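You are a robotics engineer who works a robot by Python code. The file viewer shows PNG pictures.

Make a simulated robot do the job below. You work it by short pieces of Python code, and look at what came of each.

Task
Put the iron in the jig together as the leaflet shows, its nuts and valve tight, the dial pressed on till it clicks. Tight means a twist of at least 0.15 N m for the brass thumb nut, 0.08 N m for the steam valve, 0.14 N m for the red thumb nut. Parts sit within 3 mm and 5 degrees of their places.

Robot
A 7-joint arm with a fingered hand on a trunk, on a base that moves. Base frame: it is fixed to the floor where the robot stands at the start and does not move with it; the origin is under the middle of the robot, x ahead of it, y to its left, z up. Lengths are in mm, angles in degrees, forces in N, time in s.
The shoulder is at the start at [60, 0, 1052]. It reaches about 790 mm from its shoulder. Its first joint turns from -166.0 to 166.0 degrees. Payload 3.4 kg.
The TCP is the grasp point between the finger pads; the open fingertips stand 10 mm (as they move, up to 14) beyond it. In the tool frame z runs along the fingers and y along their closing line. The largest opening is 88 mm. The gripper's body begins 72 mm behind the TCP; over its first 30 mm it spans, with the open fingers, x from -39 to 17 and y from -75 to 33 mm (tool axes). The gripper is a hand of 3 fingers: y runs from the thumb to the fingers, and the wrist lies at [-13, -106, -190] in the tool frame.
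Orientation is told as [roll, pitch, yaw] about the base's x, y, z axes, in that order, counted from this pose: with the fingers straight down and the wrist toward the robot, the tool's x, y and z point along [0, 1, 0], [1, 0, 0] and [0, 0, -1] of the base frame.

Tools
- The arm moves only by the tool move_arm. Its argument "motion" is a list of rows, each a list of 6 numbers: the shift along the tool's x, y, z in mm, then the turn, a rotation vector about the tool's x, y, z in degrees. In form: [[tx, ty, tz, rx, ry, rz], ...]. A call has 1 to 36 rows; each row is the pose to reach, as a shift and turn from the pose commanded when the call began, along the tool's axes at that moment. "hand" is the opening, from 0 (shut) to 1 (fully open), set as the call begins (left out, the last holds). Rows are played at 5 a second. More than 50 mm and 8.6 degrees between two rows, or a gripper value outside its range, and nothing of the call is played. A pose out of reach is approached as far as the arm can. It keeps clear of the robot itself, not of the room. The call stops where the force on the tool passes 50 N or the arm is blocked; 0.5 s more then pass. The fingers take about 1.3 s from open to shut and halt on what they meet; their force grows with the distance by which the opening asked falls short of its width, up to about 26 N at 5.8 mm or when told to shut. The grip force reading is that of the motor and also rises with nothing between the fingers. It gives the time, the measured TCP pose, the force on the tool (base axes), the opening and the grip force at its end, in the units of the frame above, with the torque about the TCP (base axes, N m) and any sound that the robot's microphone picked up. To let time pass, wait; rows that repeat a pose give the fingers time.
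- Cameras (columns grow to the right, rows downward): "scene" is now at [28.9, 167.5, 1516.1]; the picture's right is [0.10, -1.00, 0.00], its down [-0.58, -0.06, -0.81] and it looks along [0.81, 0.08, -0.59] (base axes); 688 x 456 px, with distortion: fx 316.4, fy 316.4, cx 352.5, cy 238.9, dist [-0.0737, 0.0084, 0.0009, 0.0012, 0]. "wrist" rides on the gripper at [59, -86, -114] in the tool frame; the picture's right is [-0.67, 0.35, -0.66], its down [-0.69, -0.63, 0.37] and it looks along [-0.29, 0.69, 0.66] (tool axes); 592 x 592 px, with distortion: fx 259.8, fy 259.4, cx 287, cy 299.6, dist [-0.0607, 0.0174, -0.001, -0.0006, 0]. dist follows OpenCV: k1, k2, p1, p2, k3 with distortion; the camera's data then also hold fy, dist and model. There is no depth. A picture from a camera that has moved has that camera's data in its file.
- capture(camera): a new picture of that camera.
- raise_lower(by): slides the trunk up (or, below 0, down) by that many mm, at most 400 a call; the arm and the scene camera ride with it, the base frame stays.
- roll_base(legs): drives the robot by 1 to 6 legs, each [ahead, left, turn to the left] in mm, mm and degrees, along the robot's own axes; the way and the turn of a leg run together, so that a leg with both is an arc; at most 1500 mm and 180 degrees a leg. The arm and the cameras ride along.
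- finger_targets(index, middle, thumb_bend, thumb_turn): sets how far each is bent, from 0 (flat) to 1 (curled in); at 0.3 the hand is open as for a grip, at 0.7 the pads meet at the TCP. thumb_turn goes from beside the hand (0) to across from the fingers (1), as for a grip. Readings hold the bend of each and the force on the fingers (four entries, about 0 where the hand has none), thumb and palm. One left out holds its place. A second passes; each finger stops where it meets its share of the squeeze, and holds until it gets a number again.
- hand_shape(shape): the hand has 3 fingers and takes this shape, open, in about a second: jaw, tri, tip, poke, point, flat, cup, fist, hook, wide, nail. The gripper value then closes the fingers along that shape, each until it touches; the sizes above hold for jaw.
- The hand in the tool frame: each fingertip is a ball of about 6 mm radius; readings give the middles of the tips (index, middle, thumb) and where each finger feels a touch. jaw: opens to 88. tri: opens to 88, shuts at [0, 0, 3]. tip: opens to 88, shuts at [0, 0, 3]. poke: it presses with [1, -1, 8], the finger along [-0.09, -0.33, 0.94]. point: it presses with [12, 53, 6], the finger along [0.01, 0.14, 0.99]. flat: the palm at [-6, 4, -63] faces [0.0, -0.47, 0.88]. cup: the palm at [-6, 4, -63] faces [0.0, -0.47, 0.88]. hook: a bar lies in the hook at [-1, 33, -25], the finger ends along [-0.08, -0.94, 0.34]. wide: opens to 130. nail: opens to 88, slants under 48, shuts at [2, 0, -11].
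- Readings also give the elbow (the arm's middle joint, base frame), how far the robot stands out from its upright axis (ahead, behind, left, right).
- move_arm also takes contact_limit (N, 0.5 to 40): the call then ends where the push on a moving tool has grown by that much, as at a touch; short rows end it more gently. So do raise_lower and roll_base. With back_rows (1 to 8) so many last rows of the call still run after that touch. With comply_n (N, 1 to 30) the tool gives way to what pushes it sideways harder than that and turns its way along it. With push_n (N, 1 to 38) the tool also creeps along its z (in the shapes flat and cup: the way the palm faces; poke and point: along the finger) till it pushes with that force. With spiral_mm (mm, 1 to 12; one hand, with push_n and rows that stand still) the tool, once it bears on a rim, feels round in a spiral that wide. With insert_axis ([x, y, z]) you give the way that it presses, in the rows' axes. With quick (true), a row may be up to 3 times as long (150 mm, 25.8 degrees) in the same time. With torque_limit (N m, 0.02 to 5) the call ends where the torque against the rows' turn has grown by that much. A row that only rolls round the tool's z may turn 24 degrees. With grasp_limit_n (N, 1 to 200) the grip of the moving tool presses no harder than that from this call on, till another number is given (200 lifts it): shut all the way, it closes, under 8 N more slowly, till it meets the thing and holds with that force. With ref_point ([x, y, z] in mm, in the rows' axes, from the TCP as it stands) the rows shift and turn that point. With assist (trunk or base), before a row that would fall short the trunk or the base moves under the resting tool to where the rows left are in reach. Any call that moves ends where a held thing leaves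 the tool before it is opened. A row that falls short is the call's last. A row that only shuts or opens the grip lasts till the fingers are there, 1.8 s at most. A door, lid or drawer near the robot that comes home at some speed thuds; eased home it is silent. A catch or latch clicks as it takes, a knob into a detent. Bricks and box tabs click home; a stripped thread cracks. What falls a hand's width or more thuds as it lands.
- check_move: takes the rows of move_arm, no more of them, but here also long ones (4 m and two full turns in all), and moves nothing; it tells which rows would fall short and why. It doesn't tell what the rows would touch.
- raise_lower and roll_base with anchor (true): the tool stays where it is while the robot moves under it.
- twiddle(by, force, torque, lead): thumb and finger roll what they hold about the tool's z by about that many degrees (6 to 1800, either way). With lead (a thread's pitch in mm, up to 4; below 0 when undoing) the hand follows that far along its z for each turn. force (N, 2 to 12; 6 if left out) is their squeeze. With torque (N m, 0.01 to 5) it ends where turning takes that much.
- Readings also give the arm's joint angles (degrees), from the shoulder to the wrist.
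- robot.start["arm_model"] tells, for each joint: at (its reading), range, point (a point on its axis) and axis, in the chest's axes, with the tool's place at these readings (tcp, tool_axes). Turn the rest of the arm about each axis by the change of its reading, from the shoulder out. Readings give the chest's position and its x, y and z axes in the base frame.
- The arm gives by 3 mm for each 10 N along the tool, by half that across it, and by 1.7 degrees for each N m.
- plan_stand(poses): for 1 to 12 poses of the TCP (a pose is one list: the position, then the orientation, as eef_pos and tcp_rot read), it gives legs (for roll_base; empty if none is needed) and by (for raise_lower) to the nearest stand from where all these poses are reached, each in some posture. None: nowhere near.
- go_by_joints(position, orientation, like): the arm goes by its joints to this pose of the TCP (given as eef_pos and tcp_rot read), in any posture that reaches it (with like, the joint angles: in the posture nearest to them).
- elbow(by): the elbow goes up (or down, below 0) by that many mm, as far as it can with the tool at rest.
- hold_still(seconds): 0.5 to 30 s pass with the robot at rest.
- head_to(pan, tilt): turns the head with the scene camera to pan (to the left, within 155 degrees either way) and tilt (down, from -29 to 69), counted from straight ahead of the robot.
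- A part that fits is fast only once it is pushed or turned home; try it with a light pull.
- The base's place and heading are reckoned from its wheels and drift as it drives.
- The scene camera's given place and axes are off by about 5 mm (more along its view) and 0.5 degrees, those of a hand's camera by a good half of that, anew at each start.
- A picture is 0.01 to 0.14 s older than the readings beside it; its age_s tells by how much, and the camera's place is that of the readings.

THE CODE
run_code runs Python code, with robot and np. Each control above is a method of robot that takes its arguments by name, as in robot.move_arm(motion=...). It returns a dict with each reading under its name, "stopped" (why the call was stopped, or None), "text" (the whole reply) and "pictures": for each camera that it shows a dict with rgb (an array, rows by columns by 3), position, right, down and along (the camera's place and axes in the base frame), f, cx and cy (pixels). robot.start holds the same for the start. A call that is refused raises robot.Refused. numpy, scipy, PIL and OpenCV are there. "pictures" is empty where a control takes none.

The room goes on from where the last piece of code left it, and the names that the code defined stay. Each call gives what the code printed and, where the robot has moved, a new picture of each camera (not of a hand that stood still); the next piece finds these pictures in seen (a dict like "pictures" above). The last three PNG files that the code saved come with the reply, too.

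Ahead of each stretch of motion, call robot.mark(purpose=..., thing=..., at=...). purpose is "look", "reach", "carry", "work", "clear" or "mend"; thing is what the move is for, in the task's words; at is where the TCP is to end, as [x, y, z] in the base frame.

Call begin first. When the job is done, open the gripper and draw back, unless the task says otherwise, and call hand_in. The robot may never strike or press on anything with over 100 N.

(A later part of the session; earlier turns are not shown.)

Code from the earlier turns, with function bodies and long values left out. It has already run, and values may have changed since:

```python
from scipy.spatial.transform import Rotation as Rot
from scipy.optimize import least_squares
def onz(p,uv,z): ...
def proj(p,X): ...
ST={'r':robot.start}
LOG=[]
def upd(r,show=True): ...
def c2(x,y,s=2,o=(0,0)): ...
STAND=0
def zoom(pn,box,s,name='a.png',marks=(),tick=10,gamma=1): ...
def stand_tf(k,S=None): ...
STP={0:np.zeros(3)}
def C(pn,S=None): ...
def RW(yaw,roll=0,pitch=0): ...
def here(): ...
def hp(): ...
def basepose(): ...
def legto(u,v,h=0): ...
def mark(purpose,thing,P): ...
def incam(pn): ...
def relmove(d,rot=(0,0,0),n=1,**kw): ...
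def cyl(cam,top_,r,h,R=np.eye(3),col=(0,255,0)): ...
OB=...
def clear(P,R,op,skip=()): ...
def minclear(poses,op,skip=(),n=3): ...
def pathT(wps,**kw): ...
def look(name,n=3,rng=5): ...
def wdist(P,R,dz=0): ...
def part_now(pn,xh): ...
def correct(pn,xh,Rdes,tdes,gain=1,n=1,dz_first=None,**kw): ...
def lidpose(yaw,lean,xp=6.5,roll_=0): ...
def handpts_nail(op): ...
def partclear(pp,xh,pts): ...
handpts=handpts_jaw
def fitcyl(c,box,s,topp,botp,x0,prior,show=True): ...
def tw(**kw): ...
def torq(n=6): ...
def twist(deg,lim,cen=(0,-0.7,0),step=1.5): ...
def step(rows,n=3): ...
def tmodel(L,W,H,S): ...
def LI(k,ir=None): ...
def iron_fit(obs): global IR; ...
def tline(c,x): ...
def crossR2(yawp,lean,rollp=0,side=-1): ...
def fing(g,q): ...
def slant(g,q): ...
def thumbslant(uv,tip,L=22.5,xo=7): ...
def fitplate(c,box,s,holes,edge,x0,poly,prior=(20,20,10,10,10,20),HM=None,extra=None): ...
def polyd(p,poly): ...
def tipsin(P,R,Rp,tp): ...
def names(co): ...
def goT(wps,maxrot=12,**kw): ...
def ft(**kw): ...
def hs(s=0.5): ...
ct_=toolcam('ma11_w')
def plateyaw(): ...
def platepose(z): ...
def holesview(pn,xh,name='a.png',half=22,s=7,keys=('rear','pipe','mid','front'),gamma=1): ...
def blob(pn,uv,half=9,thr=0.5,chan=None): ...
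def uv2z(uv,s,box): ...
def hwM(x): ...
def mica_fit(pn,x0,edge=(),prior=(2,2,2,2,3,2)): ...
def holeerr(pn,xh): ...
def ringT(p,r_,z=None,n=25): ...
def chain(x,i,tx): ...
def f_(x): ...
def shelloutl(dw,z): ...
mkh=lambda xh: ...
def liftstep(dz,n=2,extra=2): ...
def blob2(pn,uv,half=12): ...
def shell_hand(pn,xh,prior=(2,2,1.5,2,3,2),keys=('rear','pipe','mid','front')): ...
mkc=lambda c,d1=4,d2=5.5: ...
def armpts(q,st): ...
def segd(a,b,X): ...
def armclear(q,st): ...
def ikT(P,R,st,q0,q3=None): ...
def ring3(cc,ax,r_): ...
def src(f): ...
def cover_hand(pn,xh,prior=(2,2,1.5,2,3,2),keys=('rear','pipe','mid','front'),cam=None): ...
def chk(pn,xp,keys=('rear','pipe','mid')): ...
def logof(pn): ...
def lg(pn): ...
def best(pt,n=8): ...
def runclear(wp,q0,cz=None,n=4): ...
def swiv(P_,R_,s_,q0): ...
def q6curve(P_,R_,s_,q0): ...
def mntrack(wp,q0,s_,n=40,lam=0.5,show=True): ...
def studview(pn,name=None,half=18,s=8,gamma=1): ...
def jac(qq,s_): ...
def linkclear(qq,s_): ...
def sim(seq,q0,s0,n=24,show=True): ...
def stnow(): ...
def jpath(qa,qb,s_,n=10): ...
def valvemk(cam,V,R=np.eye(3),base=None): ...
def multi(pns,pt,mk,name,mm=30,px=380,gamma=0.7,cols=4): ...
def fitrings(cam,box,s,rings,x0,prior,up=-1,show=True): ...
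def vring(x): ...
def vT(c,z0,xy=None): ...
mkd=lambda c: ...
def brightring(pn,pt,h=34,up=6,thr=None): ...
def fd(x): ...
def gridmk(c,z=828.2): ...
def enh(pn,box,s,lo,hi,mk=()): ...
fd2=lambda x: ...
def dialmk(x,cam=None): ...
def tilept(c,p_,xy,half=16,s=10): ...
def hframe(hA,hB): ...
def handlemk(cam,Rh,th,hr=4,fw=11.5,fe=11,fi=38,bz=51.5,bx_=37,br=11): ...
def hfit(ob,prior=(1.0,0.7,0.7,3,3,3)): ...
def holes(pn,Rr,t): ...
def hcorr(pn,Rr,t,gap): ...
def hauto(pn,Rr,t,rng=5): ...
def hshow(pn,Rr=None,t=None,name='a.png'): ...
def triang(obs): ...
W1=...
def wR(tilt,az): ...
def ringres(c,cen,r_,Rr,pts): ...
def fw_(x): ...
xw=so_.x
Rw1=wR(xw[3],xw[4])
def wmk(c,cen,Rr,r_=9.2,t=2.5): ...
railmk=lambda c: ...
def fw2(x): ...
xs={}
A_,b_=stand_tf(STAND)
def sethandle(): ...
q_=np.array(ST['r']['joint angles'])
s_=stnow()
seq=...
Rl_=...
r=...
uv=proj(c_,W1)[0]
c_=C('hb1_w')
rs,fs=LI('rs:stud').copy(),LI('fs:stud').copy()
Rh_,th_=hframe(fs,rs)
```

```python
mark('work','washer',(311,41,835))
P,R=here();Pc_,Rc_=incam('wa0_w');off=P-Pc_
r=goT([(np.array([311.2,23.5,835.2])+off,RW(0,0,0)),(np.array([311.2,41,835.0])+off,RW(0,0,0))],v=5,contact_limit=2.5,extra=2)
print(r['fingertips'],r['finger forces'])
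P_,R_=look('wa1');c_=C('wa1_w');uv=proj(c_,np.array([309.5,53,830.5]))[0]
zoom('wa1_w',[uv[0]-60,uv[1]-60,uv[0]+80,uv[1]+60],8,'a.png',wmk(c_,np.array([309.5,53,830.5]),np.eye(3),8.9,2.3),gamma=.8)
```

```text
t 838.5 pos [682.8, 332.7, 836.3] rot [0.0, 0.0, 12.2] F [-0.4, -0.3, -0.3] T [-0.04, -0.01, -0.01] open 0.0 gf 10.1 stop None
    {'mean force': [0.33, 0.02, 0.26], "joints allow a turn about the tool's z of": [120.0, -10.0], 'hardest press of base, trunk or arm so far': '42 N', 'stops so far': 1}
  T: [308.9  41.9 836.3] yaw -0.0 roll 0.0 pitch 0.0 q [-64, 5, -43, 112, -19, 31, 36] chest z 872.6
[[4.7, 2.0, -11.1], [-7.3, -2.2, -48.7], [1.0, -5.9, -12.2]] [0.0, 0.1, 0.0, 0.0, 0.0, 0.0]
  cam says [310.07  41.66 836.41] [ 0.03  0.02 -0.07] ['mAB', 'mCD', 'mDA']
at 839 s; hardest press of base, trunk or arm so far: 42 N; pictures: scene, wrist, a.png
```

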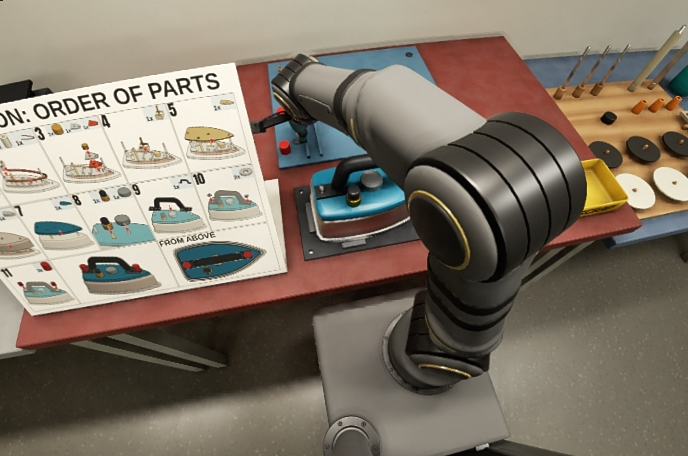

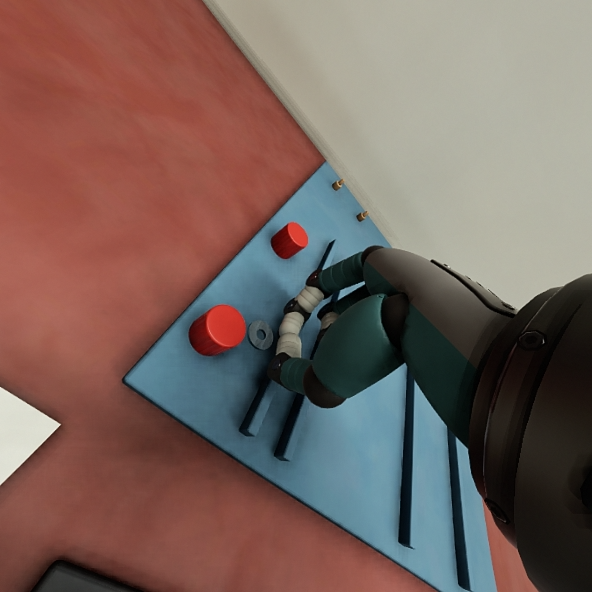

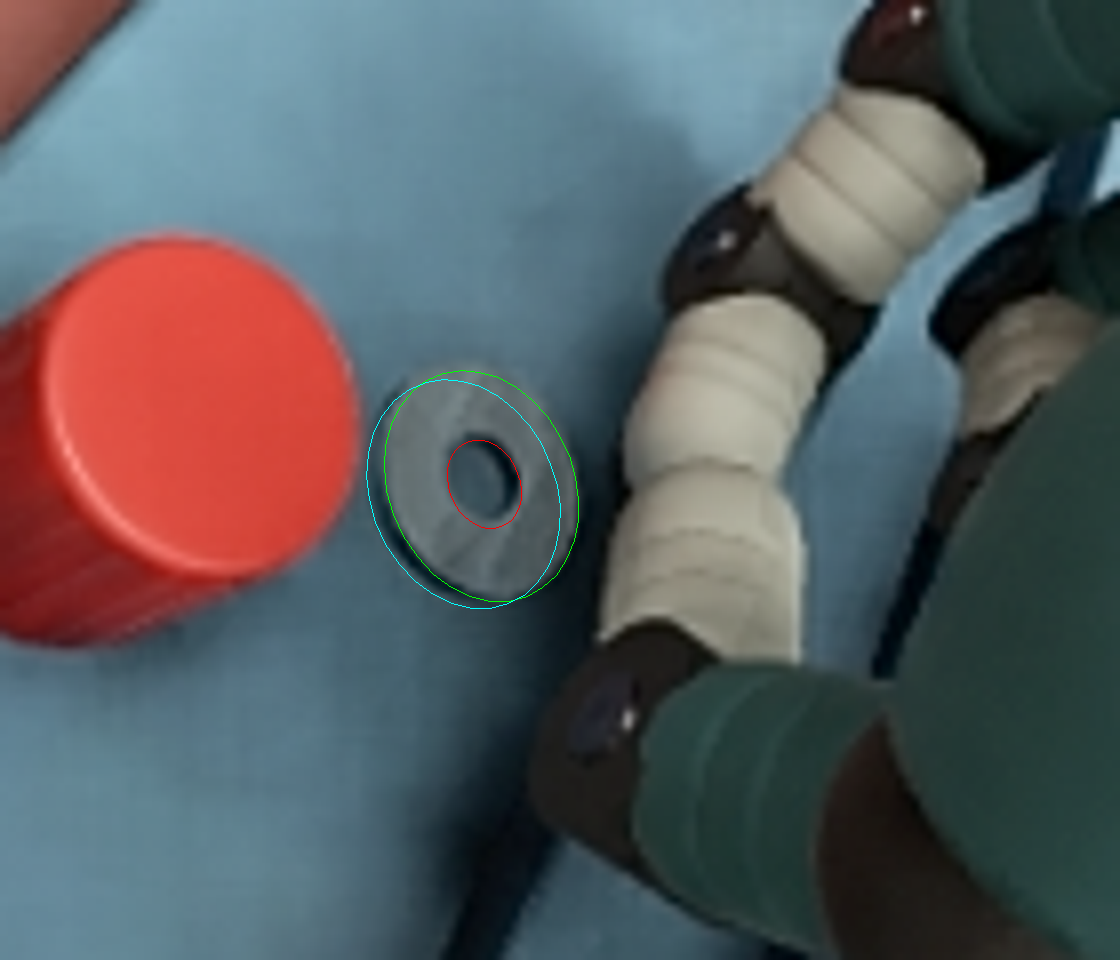

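```python
bx_=[int(round(v)) for v in [uv[0]-60,uv[1]-60,uv[0]+80,uv[1]+60]]
WA=onz(c_,c2(483,478,8,bx_),830.5);print(WA)
Rg=RW(0,0,0);Pg=WA-Rg@np.array([1.6,-2,0]);Pg[2]=827.3
mark('reach','washer',Pg)
P,R=here();Pc_,Rc_=incam('wa1_w');off=P-Pc_
r=goT([(Pg+off+[0,-5,9],Rg),(Pg+off+[0,0,8],Rg),(Pg+off,Rg)],v=3.2,hand=0.34,extra=1)
print(r['fingertips'],r['finger forces'])
P_,R_=look('wa2');c_=C('wa2_w');print('washer in tool',R_.T@(WA-P_))
wbox=[235,295,325,400]
zoom('wa2_w',wbox,10,'a.png',wmk(c_,WA,np.eye(3),8.9,2.3),gamma=.8)
```

```text
[309.79  53.38 830.5 ]
t 840.3 pos [685.3, 342.3, 825.7] rot [0.0, 0.0, 12.2] F [-0.2, -0.6, -0.3] T [0.03, -0.02, 0.01] open 29.0 gf 0.1 stop None
    {"joints allow a turn about the tool's z of": [120.0, -10.0], 'hardest press of base, trunk or arm so far': '42 N', 'stops so far': 1}
  T: [313.4  50.8 825.7] yaw -0.0 roll 0.0 pitch 0.0 q [-63, 8, -42, 111, -18, 30, 37] chest z 872.6
[[1.9, 21.2, -10.0], [-7.4, -3.7, -40.5], [1.0, -21.9, -11.4]] [0.0, 0.0, 0.1, 0.0, 0.0, 0.1]
  cam says [312.9   51.25 826.12] [ 0.05  0.02 -0.07] ['mAB', 'mCD', 'mDA']
washer in tool [ 2.13 -3.11 -4.38]
at 840 s; hardest press of base, trunk or arm so far: 42 N; pictures: scene, wrist, a.png
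```

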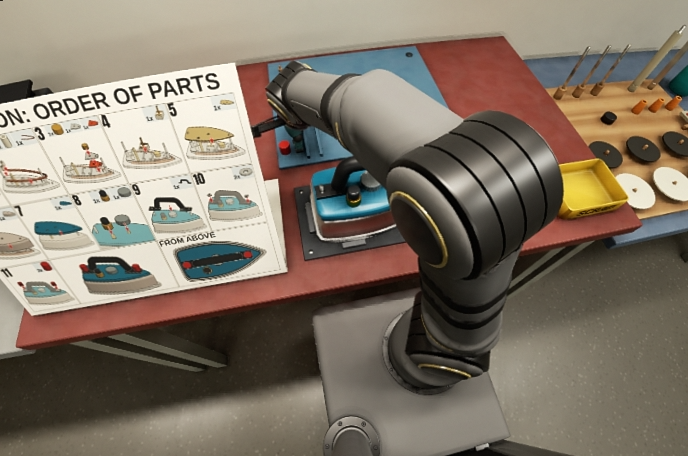

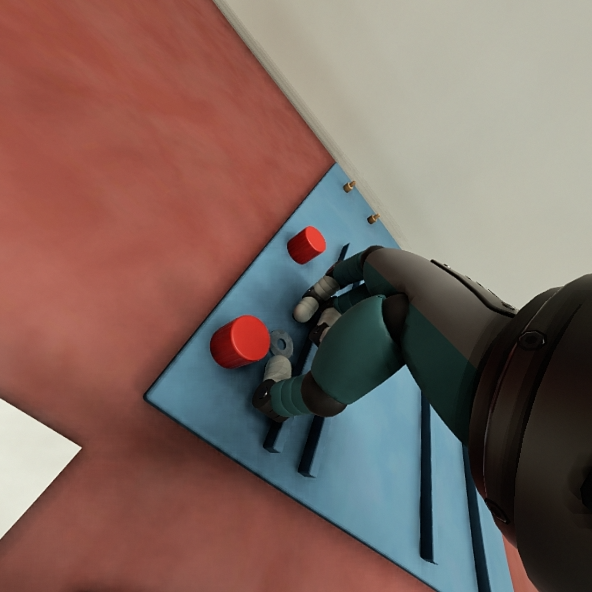

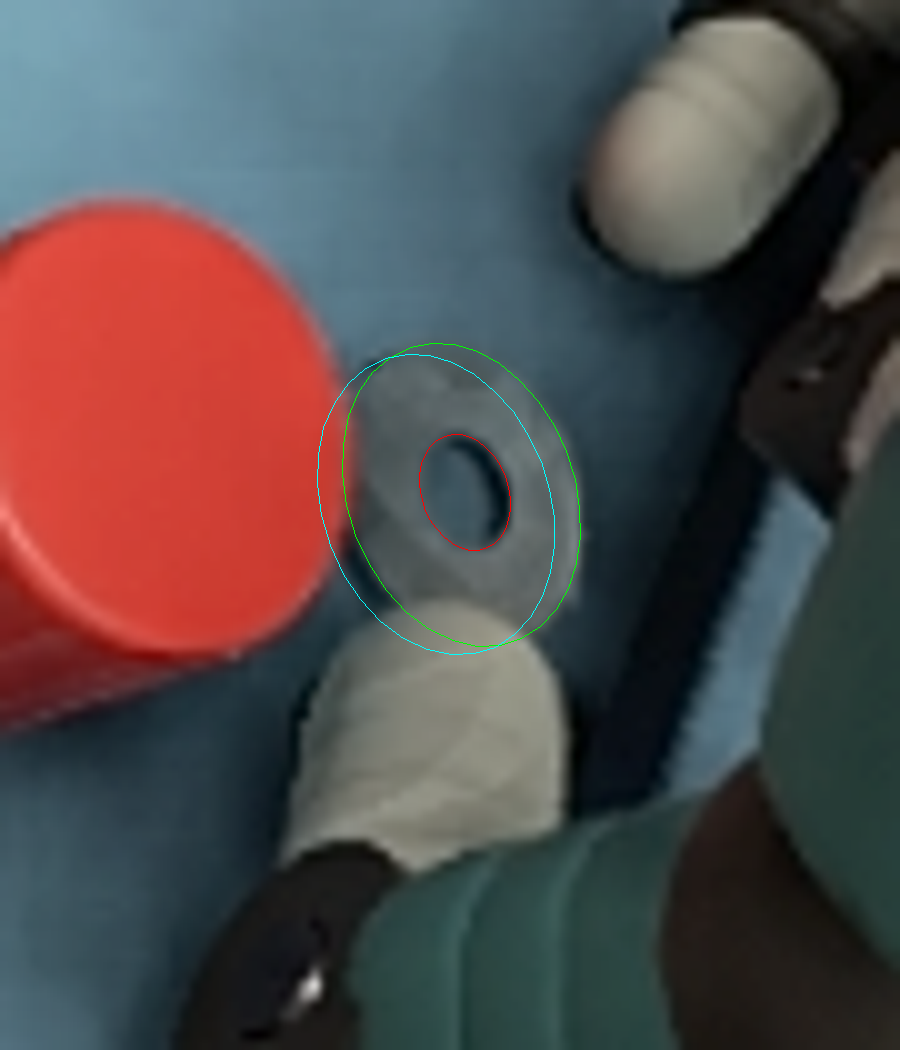

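```python
r=upd(robot.move_arm(motion=[[0.3,-1.0,0.8,0,0,0]]*4,push_n=3));hp();print(r['fingertips'],r['finger forces'],r.get('touch'))
r=upd(robot.move_arm(motion=[[0]*6]*3,hand=0,grasp_limit_n=6,push_n=3));hp();print(r['fingertips'],r['finger forces'],r.get('touch'))
r=hs(0.5);print(r.get('touch'))
P_,R_=look('wa3');c_=C('wa3_w');print('washer in tool',R_.T@(WA-P_))
zoom('wa3_w',wbox,10,'a.png',wmk(c_,WA,np.eye(3),8.9,2.3),gamma=.8)
```

```text
t 841.4 pos [683.8, 342.3, 822.5] rot [0.1, -0.1, 12.2] F [0.5, 0.2, 3.6] T [0.07, -0.05, 0.02] open 29.8 gf 0.1 stop None
    {'mean force': [0.52, -0.65, 2.57], 'touch': [[3.7, 17.6, -4.1], None, None], "joints allow a turn about the tool's z of": [120.0, -10.0], 'hardest press of base, trunk or arm so far': '42 N', 'stops so far': 1}
  T: [311.9  51.1 822.5] yaw -0.0 roll 0.1 pitch -0.1 q [-64, 8, -42, 112, -18, 29, 37] chest z 872.6
[[0.6, 21.3, -11.0], [-7.4, -3.7, -40.5], [1.0, -21.9, -11.4]] [3.0, 0.0, 0.0, 0.0, 0.1, 0.1] [[3.7, 17.6, -4.1], None, None]
t 842.7 pos [682.8, 341.9, 824.1] rot [0.1, -0.1, 12.4] F [0.9, 1.3, 4.2] T [-0.01, -0.02, 0.01] open 12.1 gf 5.7 stop None
    {'mean force': [1.77, 0.29, 3.59], 'touch': [[3.2, 7.0, -4.9], None, [0.1, -10.1, -4.7]], "joints allow a turn about the tool's z of": [120.0, -10.0], 'hardest press of base, trunk or arm so far': '42 N', 'stops so far': 1}
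  T: [310.9  50.9 824.1] yaw 0.2 roll 0.1 pitch -0.1 q [-63, 8, -42, 112, -18, 29, 37] chest z 872.6
[[2.6, 10.9, -10.2], [-7.4, -3.7, -40.5], [2.1, -13.6, -10.7]] [5.7, 0.0, 0.1, 0.1, 2.5, 0.0] [[3.2, 7.0, -4.9], None, [0.1, -10.1, -4.7]]
t 843.2 pos [682.4, 340.9, 822.7] rot [0.2, 0.0, 12.2] F [0.7, -1.3, 2.1] T [0.03, -0.02, -0.02] open 12.9 gf 6.2 stop None
    {'mean force': [0.95, -0.34, 2.58], 'touch': [[1.4, 6.7, -5.4], None, [0.4, -10.6, -5.7]], 'hardest press of base, trunk or arm so far': '42 N', 'stops so far': 1}
   [[2.4, 11.0, -10.3], [-7.4, -3.4, -42.8], [1.7, -13.7, -11.7]] [0.73, 0.96, 0.5, 1.0] [6.8, 0.1, 0.1, 0.0, 5.1, 0.1]
[[1.4, 6.7, -5.4], None, [0.4, -10.6, -5.7]]
  cam says [312.07  50.95 823.5 ] [ 0.17  0.05 -0.04] ['mAB', 'mCD', 'mDA']
washer in tool [ 2.45 -2.29 -6.99]
at 843 s; hardest press of base, trunk or arm so far: 42 N; pictures: scene, wrist, a.png
```

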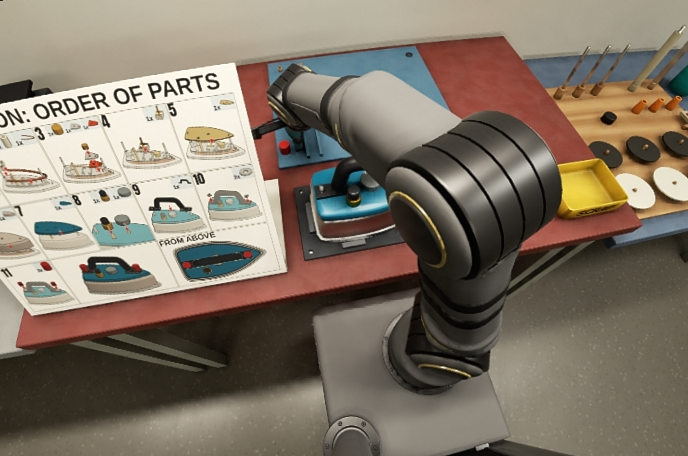

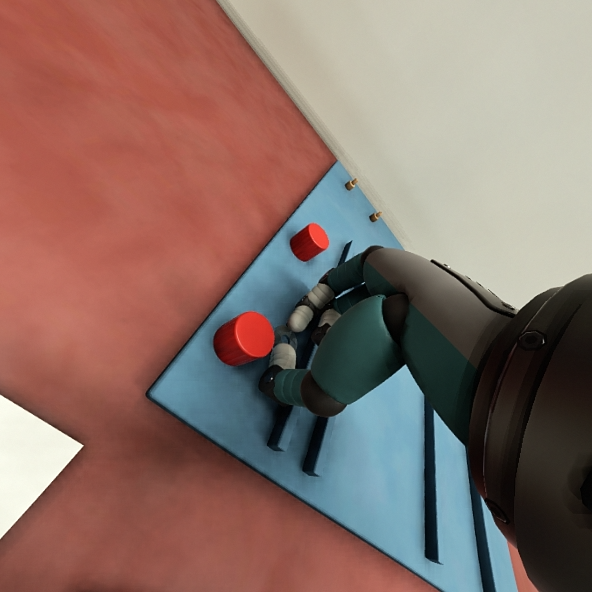

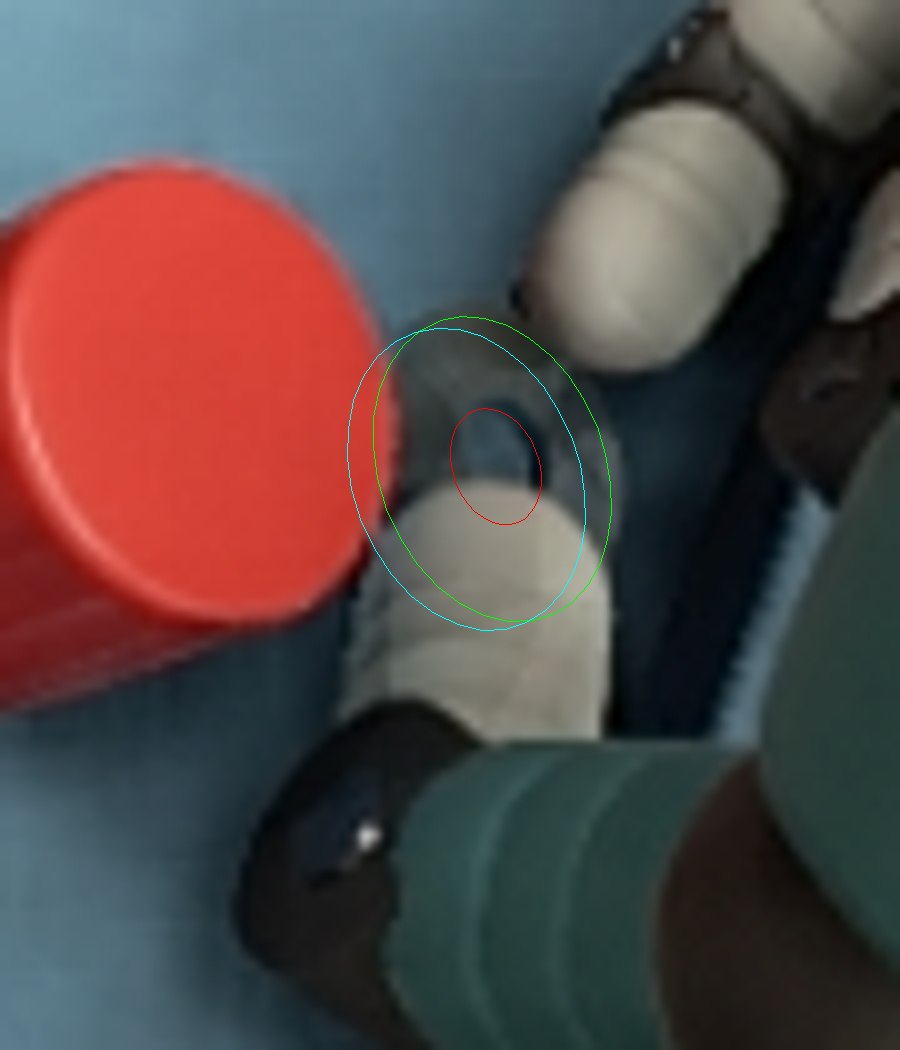

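```python
mark('carry','washer',(126,23,905))
r=upd(robot.move_arm(motion=[[0,0,-4,0,0,0],[0,0,-12,0,0,0],[0,0,-20,0,0,0],[0,0,-24,0,0,0]]));hp();print(r['fingertips'],r['finger forces'],r.get('touch'))
P_,R_=look('wa4')
wb2=[260,310,310,365]
def wtool(x): 
    Rr=Rot.from_rotvec([x[3],x[4],0],degrees=True).as_matrix()@np.diag([1,-1,-1.]);return wmk(ct_,np.array(x[:3],float),Rr,8.9,2.3)
zoom('wa4_w',wb2,20,'a.png',wtool([2.3,-1.5,-7,0,0]),gamma=.7)
```

```text
t 844.5 pos [683.2, 340.7, 846.1] rot [0.1, 0.1, 12.2] F [-0.1, 0.7, 0.4] T [0.01, 0.01, 0.02] open 10.2 gf 5.9 stop None
    {'touch': [[-1.7, 6.2, -4.5], None, [-1.4, -9.7, -5.0]], "joints allow a turn about the tool's z of": [110.0, -10.0], 'hardest press of base, trunk or arm so far': '42 N', 'stops so far': 1}
  T: [311.   49.6 846.1] yaw -0.0 roll 0.1 pitch 0.1 q [-64, 6, -42, 109, -19, 33, 36] chest z 872.6
[[2.1, 10.1, -10.2], [-6.9, -1.8, -49.1], [1.4, -14.4, -12.0]] [4.8, 0.0, 0.1, 0.0, 4.9, 0.1] [[-1.7, 6.2, -4.5], None, [-1.4, -9.7, -5.0]]
  cam says [311.9   51.   846.57] [ 0.02  0.1  -0.08] ['mAB', 'mCD', 'mDA']
at 845 s; hardest press of base, trunk or arm so far: 42 N; pictures: scene, wrist, a.png
```

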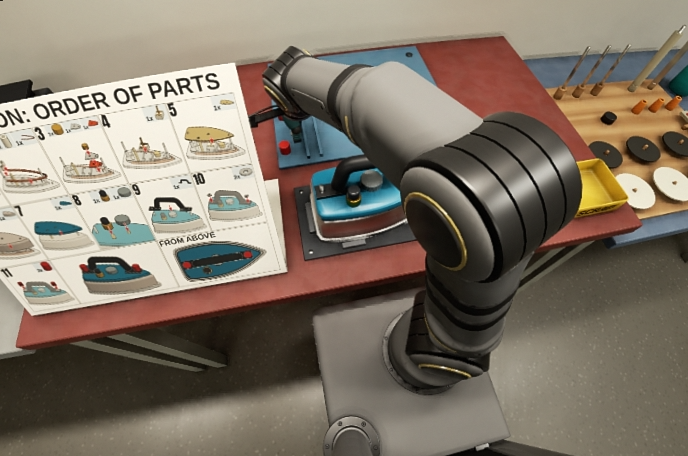

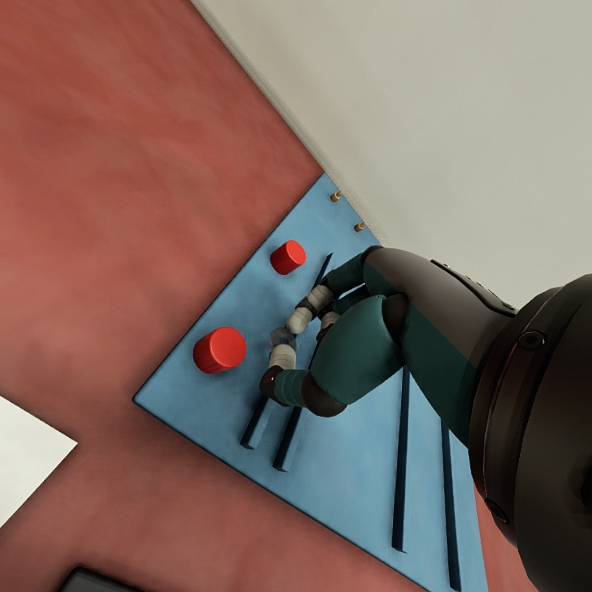

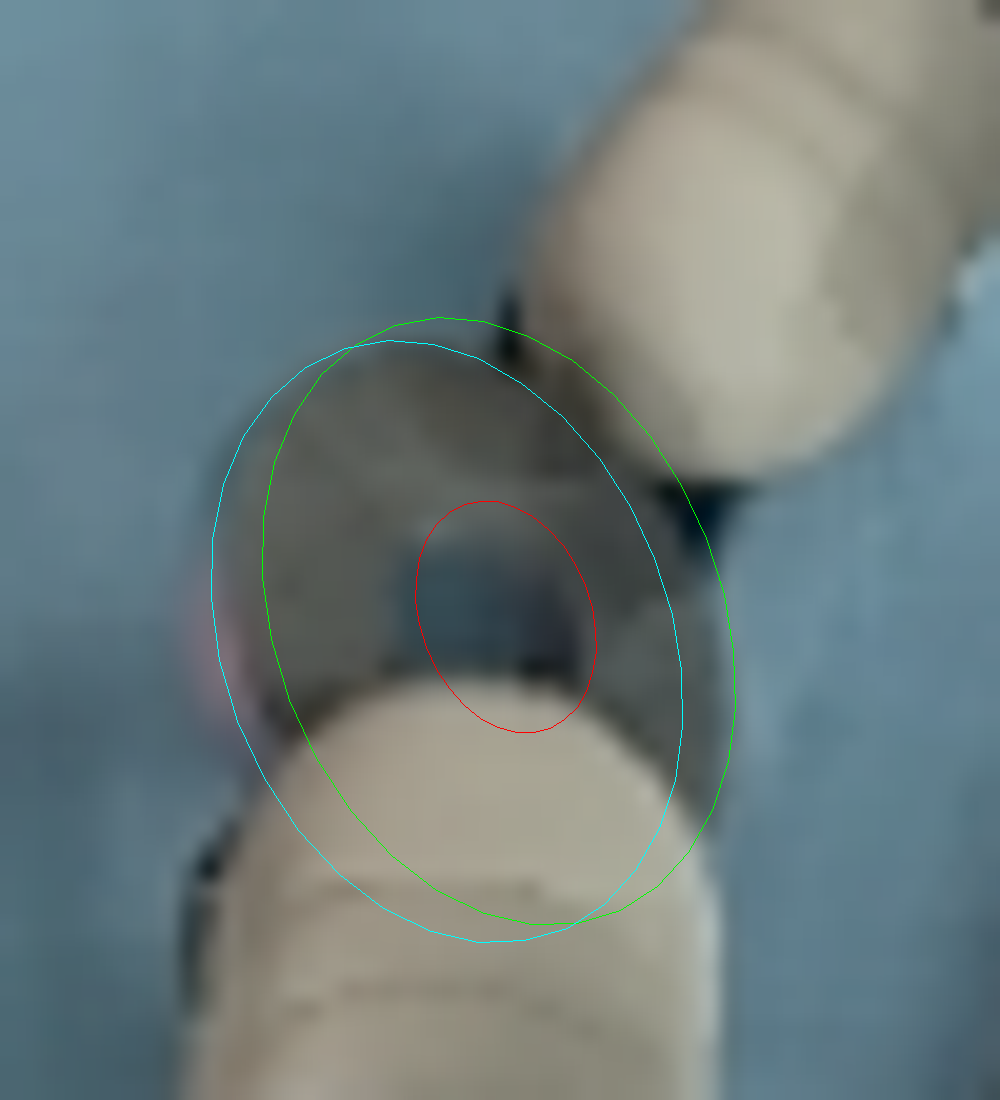

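```python
xwt=np.array([2.2,-1.8,-6.2])
Rg=RW(10,0,0);Pg=LI('rs:stud')+[0,0,4.5+2.3]-Rg@xwt;print(Pg)
seq=[((300,32,872),RW(8,0,0)),((240,10,920),RW(20,0,0)),((170,24,932),RW(18,0,0)),((135,25,926),RW(11,0,0)),(Pg,Rg)]
q_=np.array(ST['r']['joint angles']);s_=stnow();sim(seq,q_,s_)
ps=pathT(seq,v=26,blend=.6);print(minclear(ps,14,skip=('rs','rs2','ls','pipe','shaft'),n=4))
```

```text
[126.49  22.7  916.45]
[300.  32. 872.] [0. 0. 8.] [-173. -109.    1.  873.] q [-63  -3 -42 112 -16  35  23] elbow [ -86. -107. 1134.] leaflet,table [25 57] q6min 33 lim 35 err 0.0
[240.  10. 920.] [ 0.  0. 20.] [-173. -109.    1.  873.] q [-63 -23 -37 118 -23  45  14] elbow [-129. -188. 1123.] leaflet,table [21 57] q6min 35 lim 29 err 0.0
[170.  24. 932.] [ 0.  0. 18.] [-173. -109.    1.  873.] q [-57 -35 -21 126 -28  53  28] elbow [-168. -218. 1105.] leaflet,table [40 57] q6min 46 lim 21 err 0.0
[135.  25. 926.] [ 0.  0. 11.] [-173. -109.    1.  873.] q [-52 -39 -11 131 -30  58  41] elbow [-191. -224. 1095.] leaflet,table [54 57] q6min 53 lim 16 err 0.0
[126.  23. 916.] [ 0.  0. 10.] [-173. -109.    1.  873.] q [-51 -41  -9 134 -31  57  43] elbow [-198. -227. 1091.] leaflet,table [54 57] q6min 57 lim 13 err 0.0
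[('h3', 7.4), ('handle', 14.3), ('valve', 19.5), ('red1', 22.1)]
at 845 s; hardest press of base, trunk or arm so far: 42 N; pictures: none, as the robot has not moved
```

```python
r=goT(seq,maxrot=25,v=26,blend=.6,extra=1);print(r['stopped'],r['fingertips'],r['finger forces'],r.get('touch'))
P_,R_=look('wa5');c_=C('wa5_w')
zoom('wa5_w',[240,300,320,385],13,'a.png',wtool([*xwt,0,0])+cyl(c_,LI('rs:stud'),3,15,col=(255,255,0)),gamma=.7)
studview('wa5_w','b.png',half=16,s=10,gamma=.8)
```

```text
t 847.2 pos [508.5, 276.0, 916.2] rot [0.1, 0.1, 22.1] F [-1.2, 0.6, 0.4] T [-0.04, -0.01, -0.01] open 10.4 gf 6.5 stop None
    {'touch': [[-0.3, 5.9, -4.5], None, [-1.0, -11.3, -4.8]], "joints allow a turn about the tool's z of": [140.0, -170.0], 'hardest press of base, trunk or arm so far': '42 N', 'stops so far': 1}
  T: [126.6  23.4 916.2] yaw 9.9 roll 0.1 pitch 0.1 q [-50, -41, -9, 134, -30, 56, 42] chest z 872.7
None [[2.1, 10.1, -10.2], [-7.4, -2.5, -49.7], [1.4, -14.4, -12.0]] [5.5, 0.1, 0.0, 0.0, 5.6, 0.0] [[-0.3, 5.9, -4.5], None, [-1.0, -11.3, -4.8]]
  cam says [127.32  23.59 916.54] [ 0.14 -0.02  9.79] ['pAB', 'pBC', 'pCD', 'pDA', 'mAB', 'mCD', 'mDA']
at 847 s; hardest press of base, trunk or arm so far: 42 N; pictures: scene, wrist, a.png, b.png
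```

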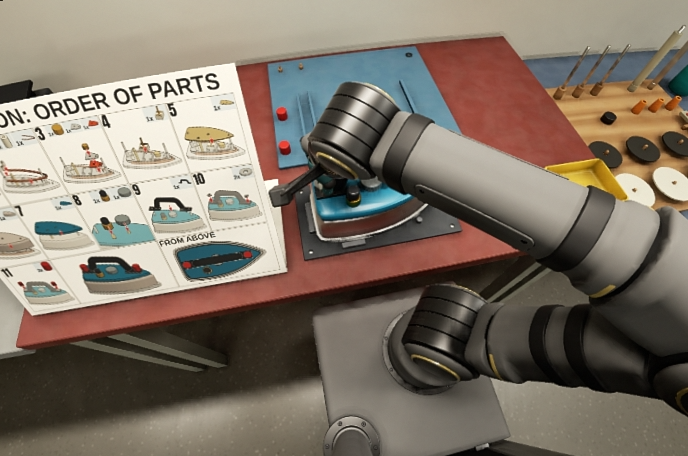

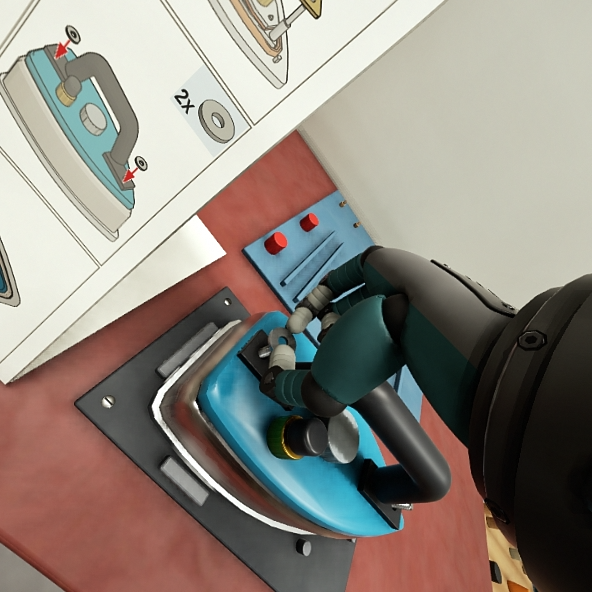

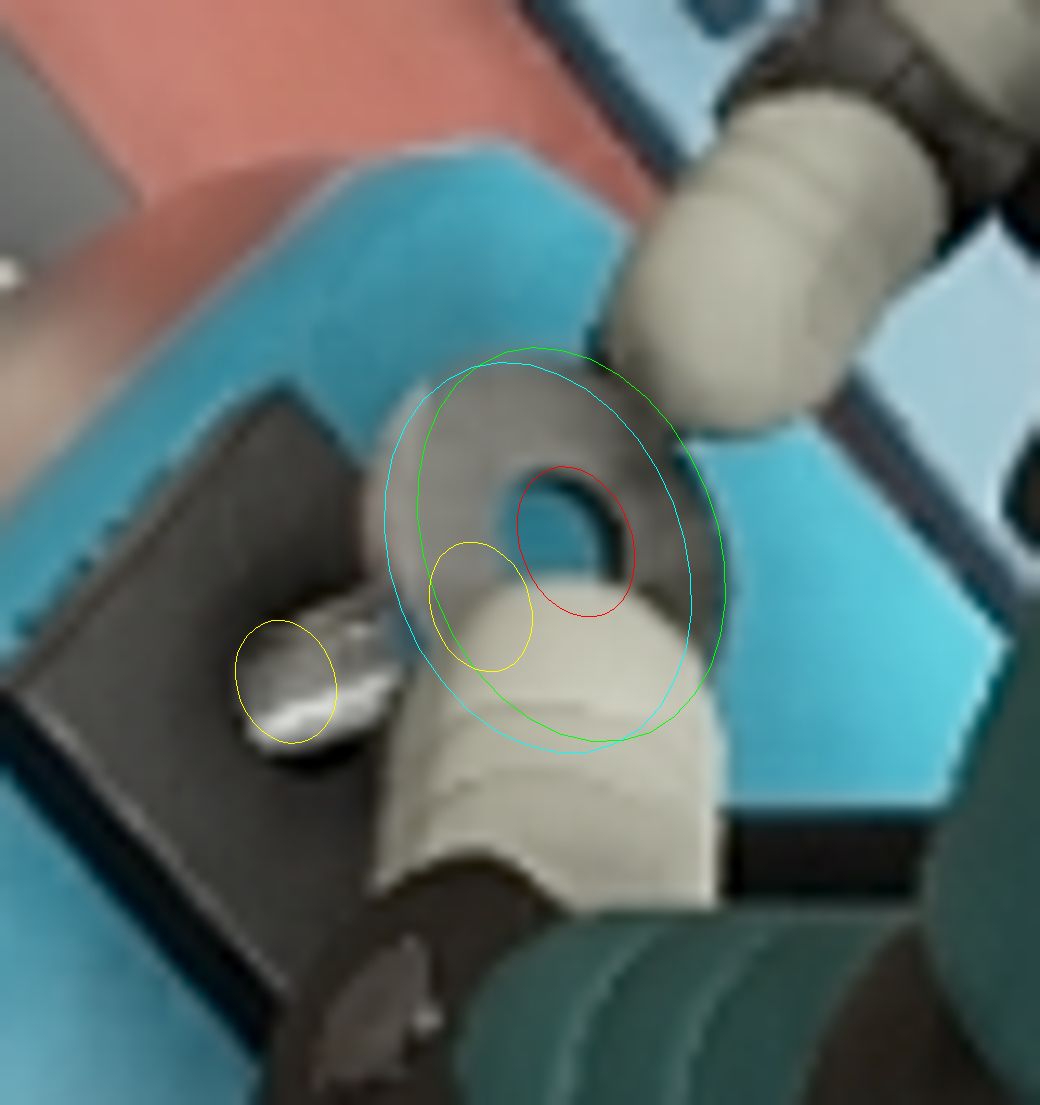

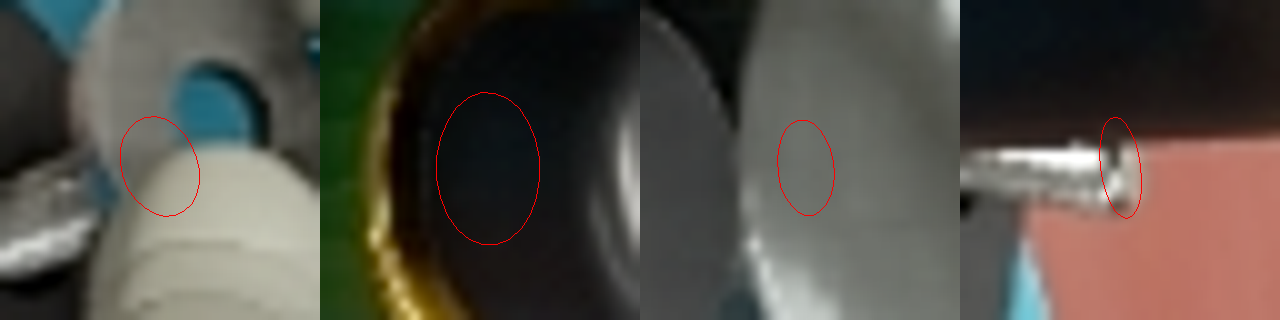

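```python
wbx=[240,300,320,385]
def wfit(top,bot,hole,x0,box=wbx,s=13,prior=(1.5,0.6,0.6,8,10)):
    x0=np.array(x0,float)
    def f(x):
        Rr=Rot.from_rotvec([x[3],x[4],0],degrees=True).as_matrix();e=[]
        for pts,h,r_ in ((top,0,8.9),(bot,2.3,8.9),(hole,0,3.4)):
            if len(pts): e+=ringres(ct_,x[:3]+h*Rr[:,2],r_,Rr,P_pts(box,s,pts))
        return np.r_[np.array(e)/.3,(x-x0)/np.array(prior)]
    so=least_squares(f,x0,loss='soft_l1');print('washer',so.x.round(2),'rms',(.3*np.std(so.fun[:-5])).round(2),'sd',np.sqrt(np.diag(np.linalg.inv(so.jac.T@so.jac))).round(2));return so.x
def P_pts(box,s,pts): return np.array([c2(x,y,s,box) for x,y in pts])
xw5=wfit([(430,380),(398,440),(388,510),(400,590),(520,352),(590,368),(680,450),(715,530),(727,600),(715,680)],[(372,470),(365,530),(385,610)],[(505,500),(540,470),(590,480),(620,530),(625,580),(500,545)],[2.2,-1.8,-6.2,0,0])
mk=wtool(xw5)
for dv in (-0.5,): mk+=cyl(c_,LI('rs:stud')+[0,dv,0],3,15,col=(255,255,0))
zoom('wa5_w',wbx,13,'a.png',mk,gamma=.7)
Pc_,Rc_=incam('wa5_w');print(Pc_+Rc_@xw5[:3],LI('rs:stud'))
```

```text
washer [ 2.73 -2.17 -6.06  0.32 -7.52] rms 0.29 sd [0.26 0.42 0.5  1.77 1.5 ]
[124.72  25.9  922.6 ] [124.33  24.55 915.85]
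at 847 s; hardest press of base, trunk or arm so far: 42 N; pictures: a.png
```

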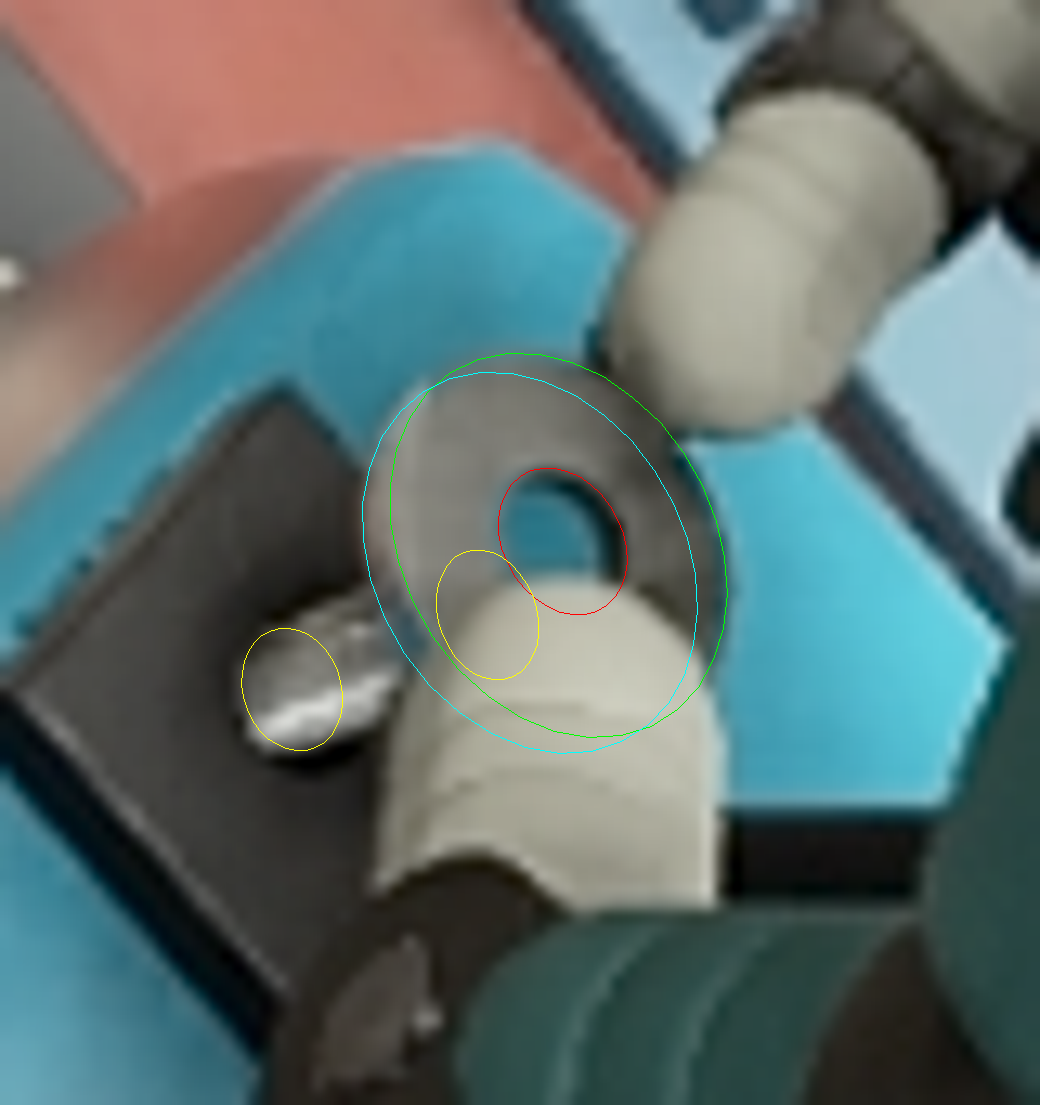

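```python
RS=LI('rs:stud')+[-0.1,-0.5,0]
r=relmove([-0.4,-1.4,-2.8],n=3,extra=1)
P_,R_=look('wa6');c_=C('wa6_w')
def wbot(x): return x[:3]+2.3*Rot.from_rotvec([x[3],x[4],0],degrees=True).as_matrix()[:,2]
print('hole - stud',(P_+R_@wbot(xw5)-RS).round(2))
zoom('wa6_w',wbx,13,'a.png',wtool(xw5)+cyl(c_,RS,3,15,col=(255,255,0)),gamma=.7)
```

```text
t 848.2 pos [507.5, 274.1, 914.0] rot [0.1, 0.2, 22.2] F [-0.4, 1.0, -0.5] T [0.04, 0.02, -0.01] open 10.4 gf 6.0 stop None
    {'touch': [[-0.3, 5.5, -5.5], None, [-1.6, -10.9, -5.3]], "joints allow a turn about the tool's z of": [140.0, -170.0], 'hardest press of base, trunk or arm so far': '42 N', 'stops so far': 1}
  T: [125.2  21.7 914. ] yaw 10.0 roll 0.1 pitch 0.2 q [-50, -41, -9, 135, -30, 56, 42] chest z 872.7
  cam says [126.74  22.04 914.33] [0.2  0.05 9.85] ['pAB', 'pBC', 'pCD', 'pDA', 'mAB', 'mCD', 'mDA']
hole - stud [-0.05 -0.    2.27]
at 848 s; hardest press of base, trunk or arm so far: 42 N; pictures: scene, wrist, a.png
```

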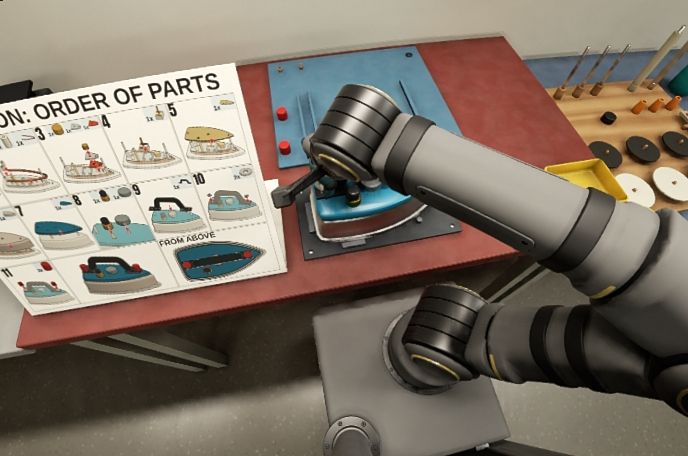

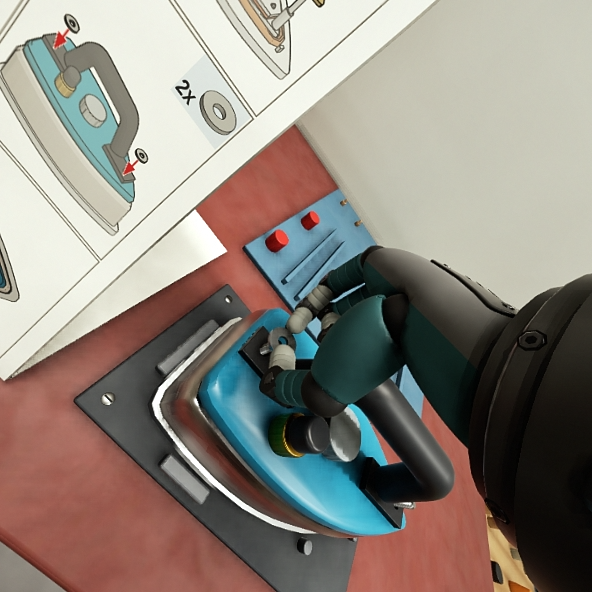

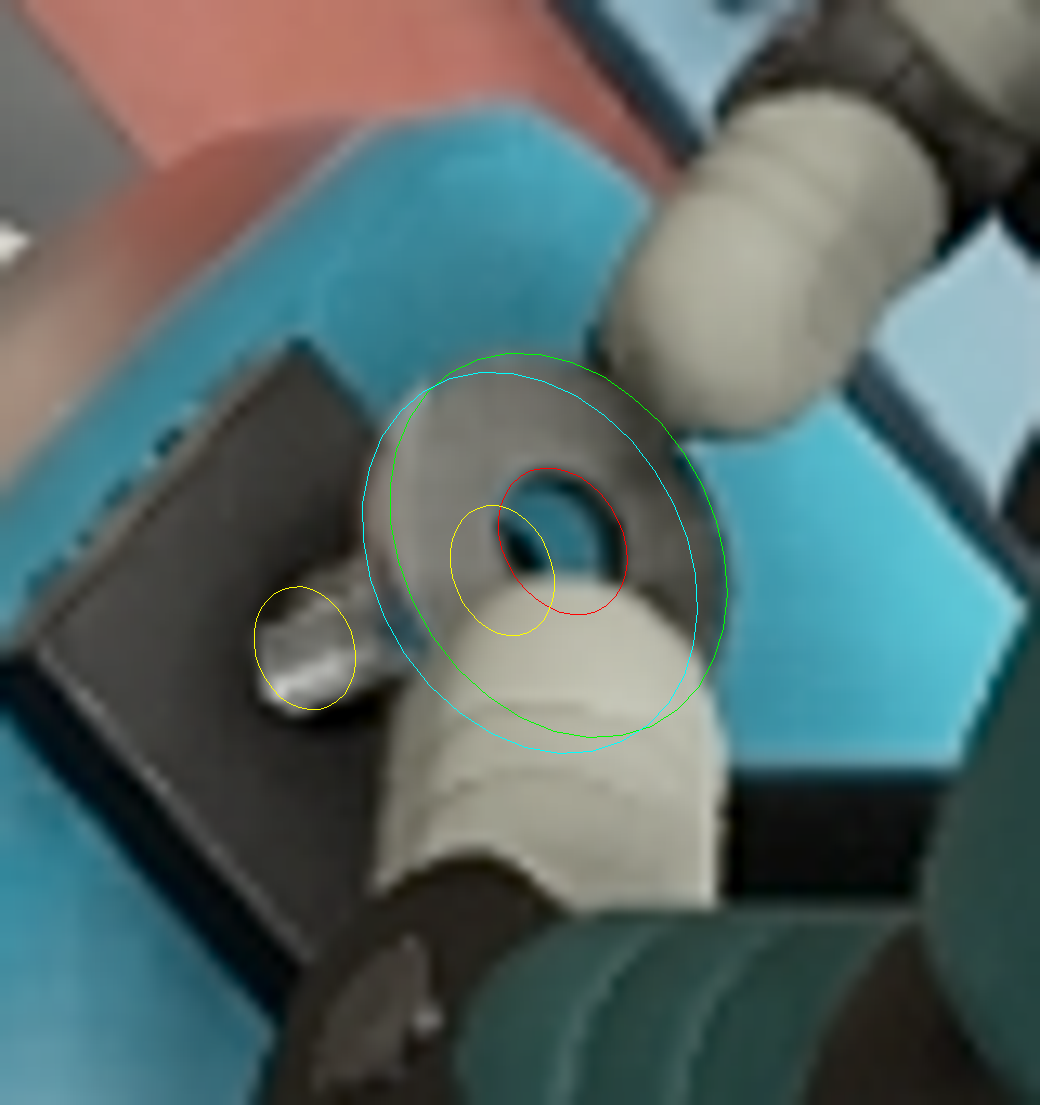

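```python
r=upd(robot.move_arm(motion=[[0,0,k,0,0,0] for k in (1.5,3,4.5,6,7.5)],contact_limit=1.8));hp();print(r['fingertips'],r['finger forces'],r.get('touch'))
P_,R_=look('wa7');c_=C('wa7_w');print('hole - stud',(P_+R_@wbot(xw5)-RS).round(2))
zoom('wa7_w',wbx,13,'a.png',wtool(xw5)+cyl(c_,RS,3,15,col=(255,255,0)),gamma=.7)
```

```text
t 849.8 pos [507.6, 274.2, 906.2] rot [0.1, 0.2, 22.2] F [-0.2, -0.2, 0.2] T [0.02, -0.01, 0.01] open 10.4 gf 6.1 stop None
    {'touch': [[0.3, 5.7, -5.5], None, [-1.7, -11.6, -4.9]], "joints allow a turn about the tool's z of": [150.0, -180.0], 'hardest press of base, trunk or arm so far': '42 N', 'stops so far': 1}
  T: [125.3  21.8 906.2] yaw 10.0 roll 0.1 pitch 0.2 q [-51, -41, -10, 136, -31, 55, 43] chest z 872.2
[[2.1, 10.1, -10.2], [-7.4, -2.5, -49.7], [1.4, -14.4, -12.0]] [5.4, 0.1, 0.0, 0.0, 5.6, 0.0] [[0.3, 5.7, -5.5], None, [-1.7, -11.6, -4.9]]
  cam says [126.62  21.83 906.2 ] [0.19 0.07 9.84] ['pAB', 'pBC', 'pCD', 'pDA', 'mAB', 'mDA']
hole - stud [-0.17 -0.21 -5.86]
at 850 s; hardest press of base, trunk or arm so far: 42 N; pictures: scene, wrist, a.png
```

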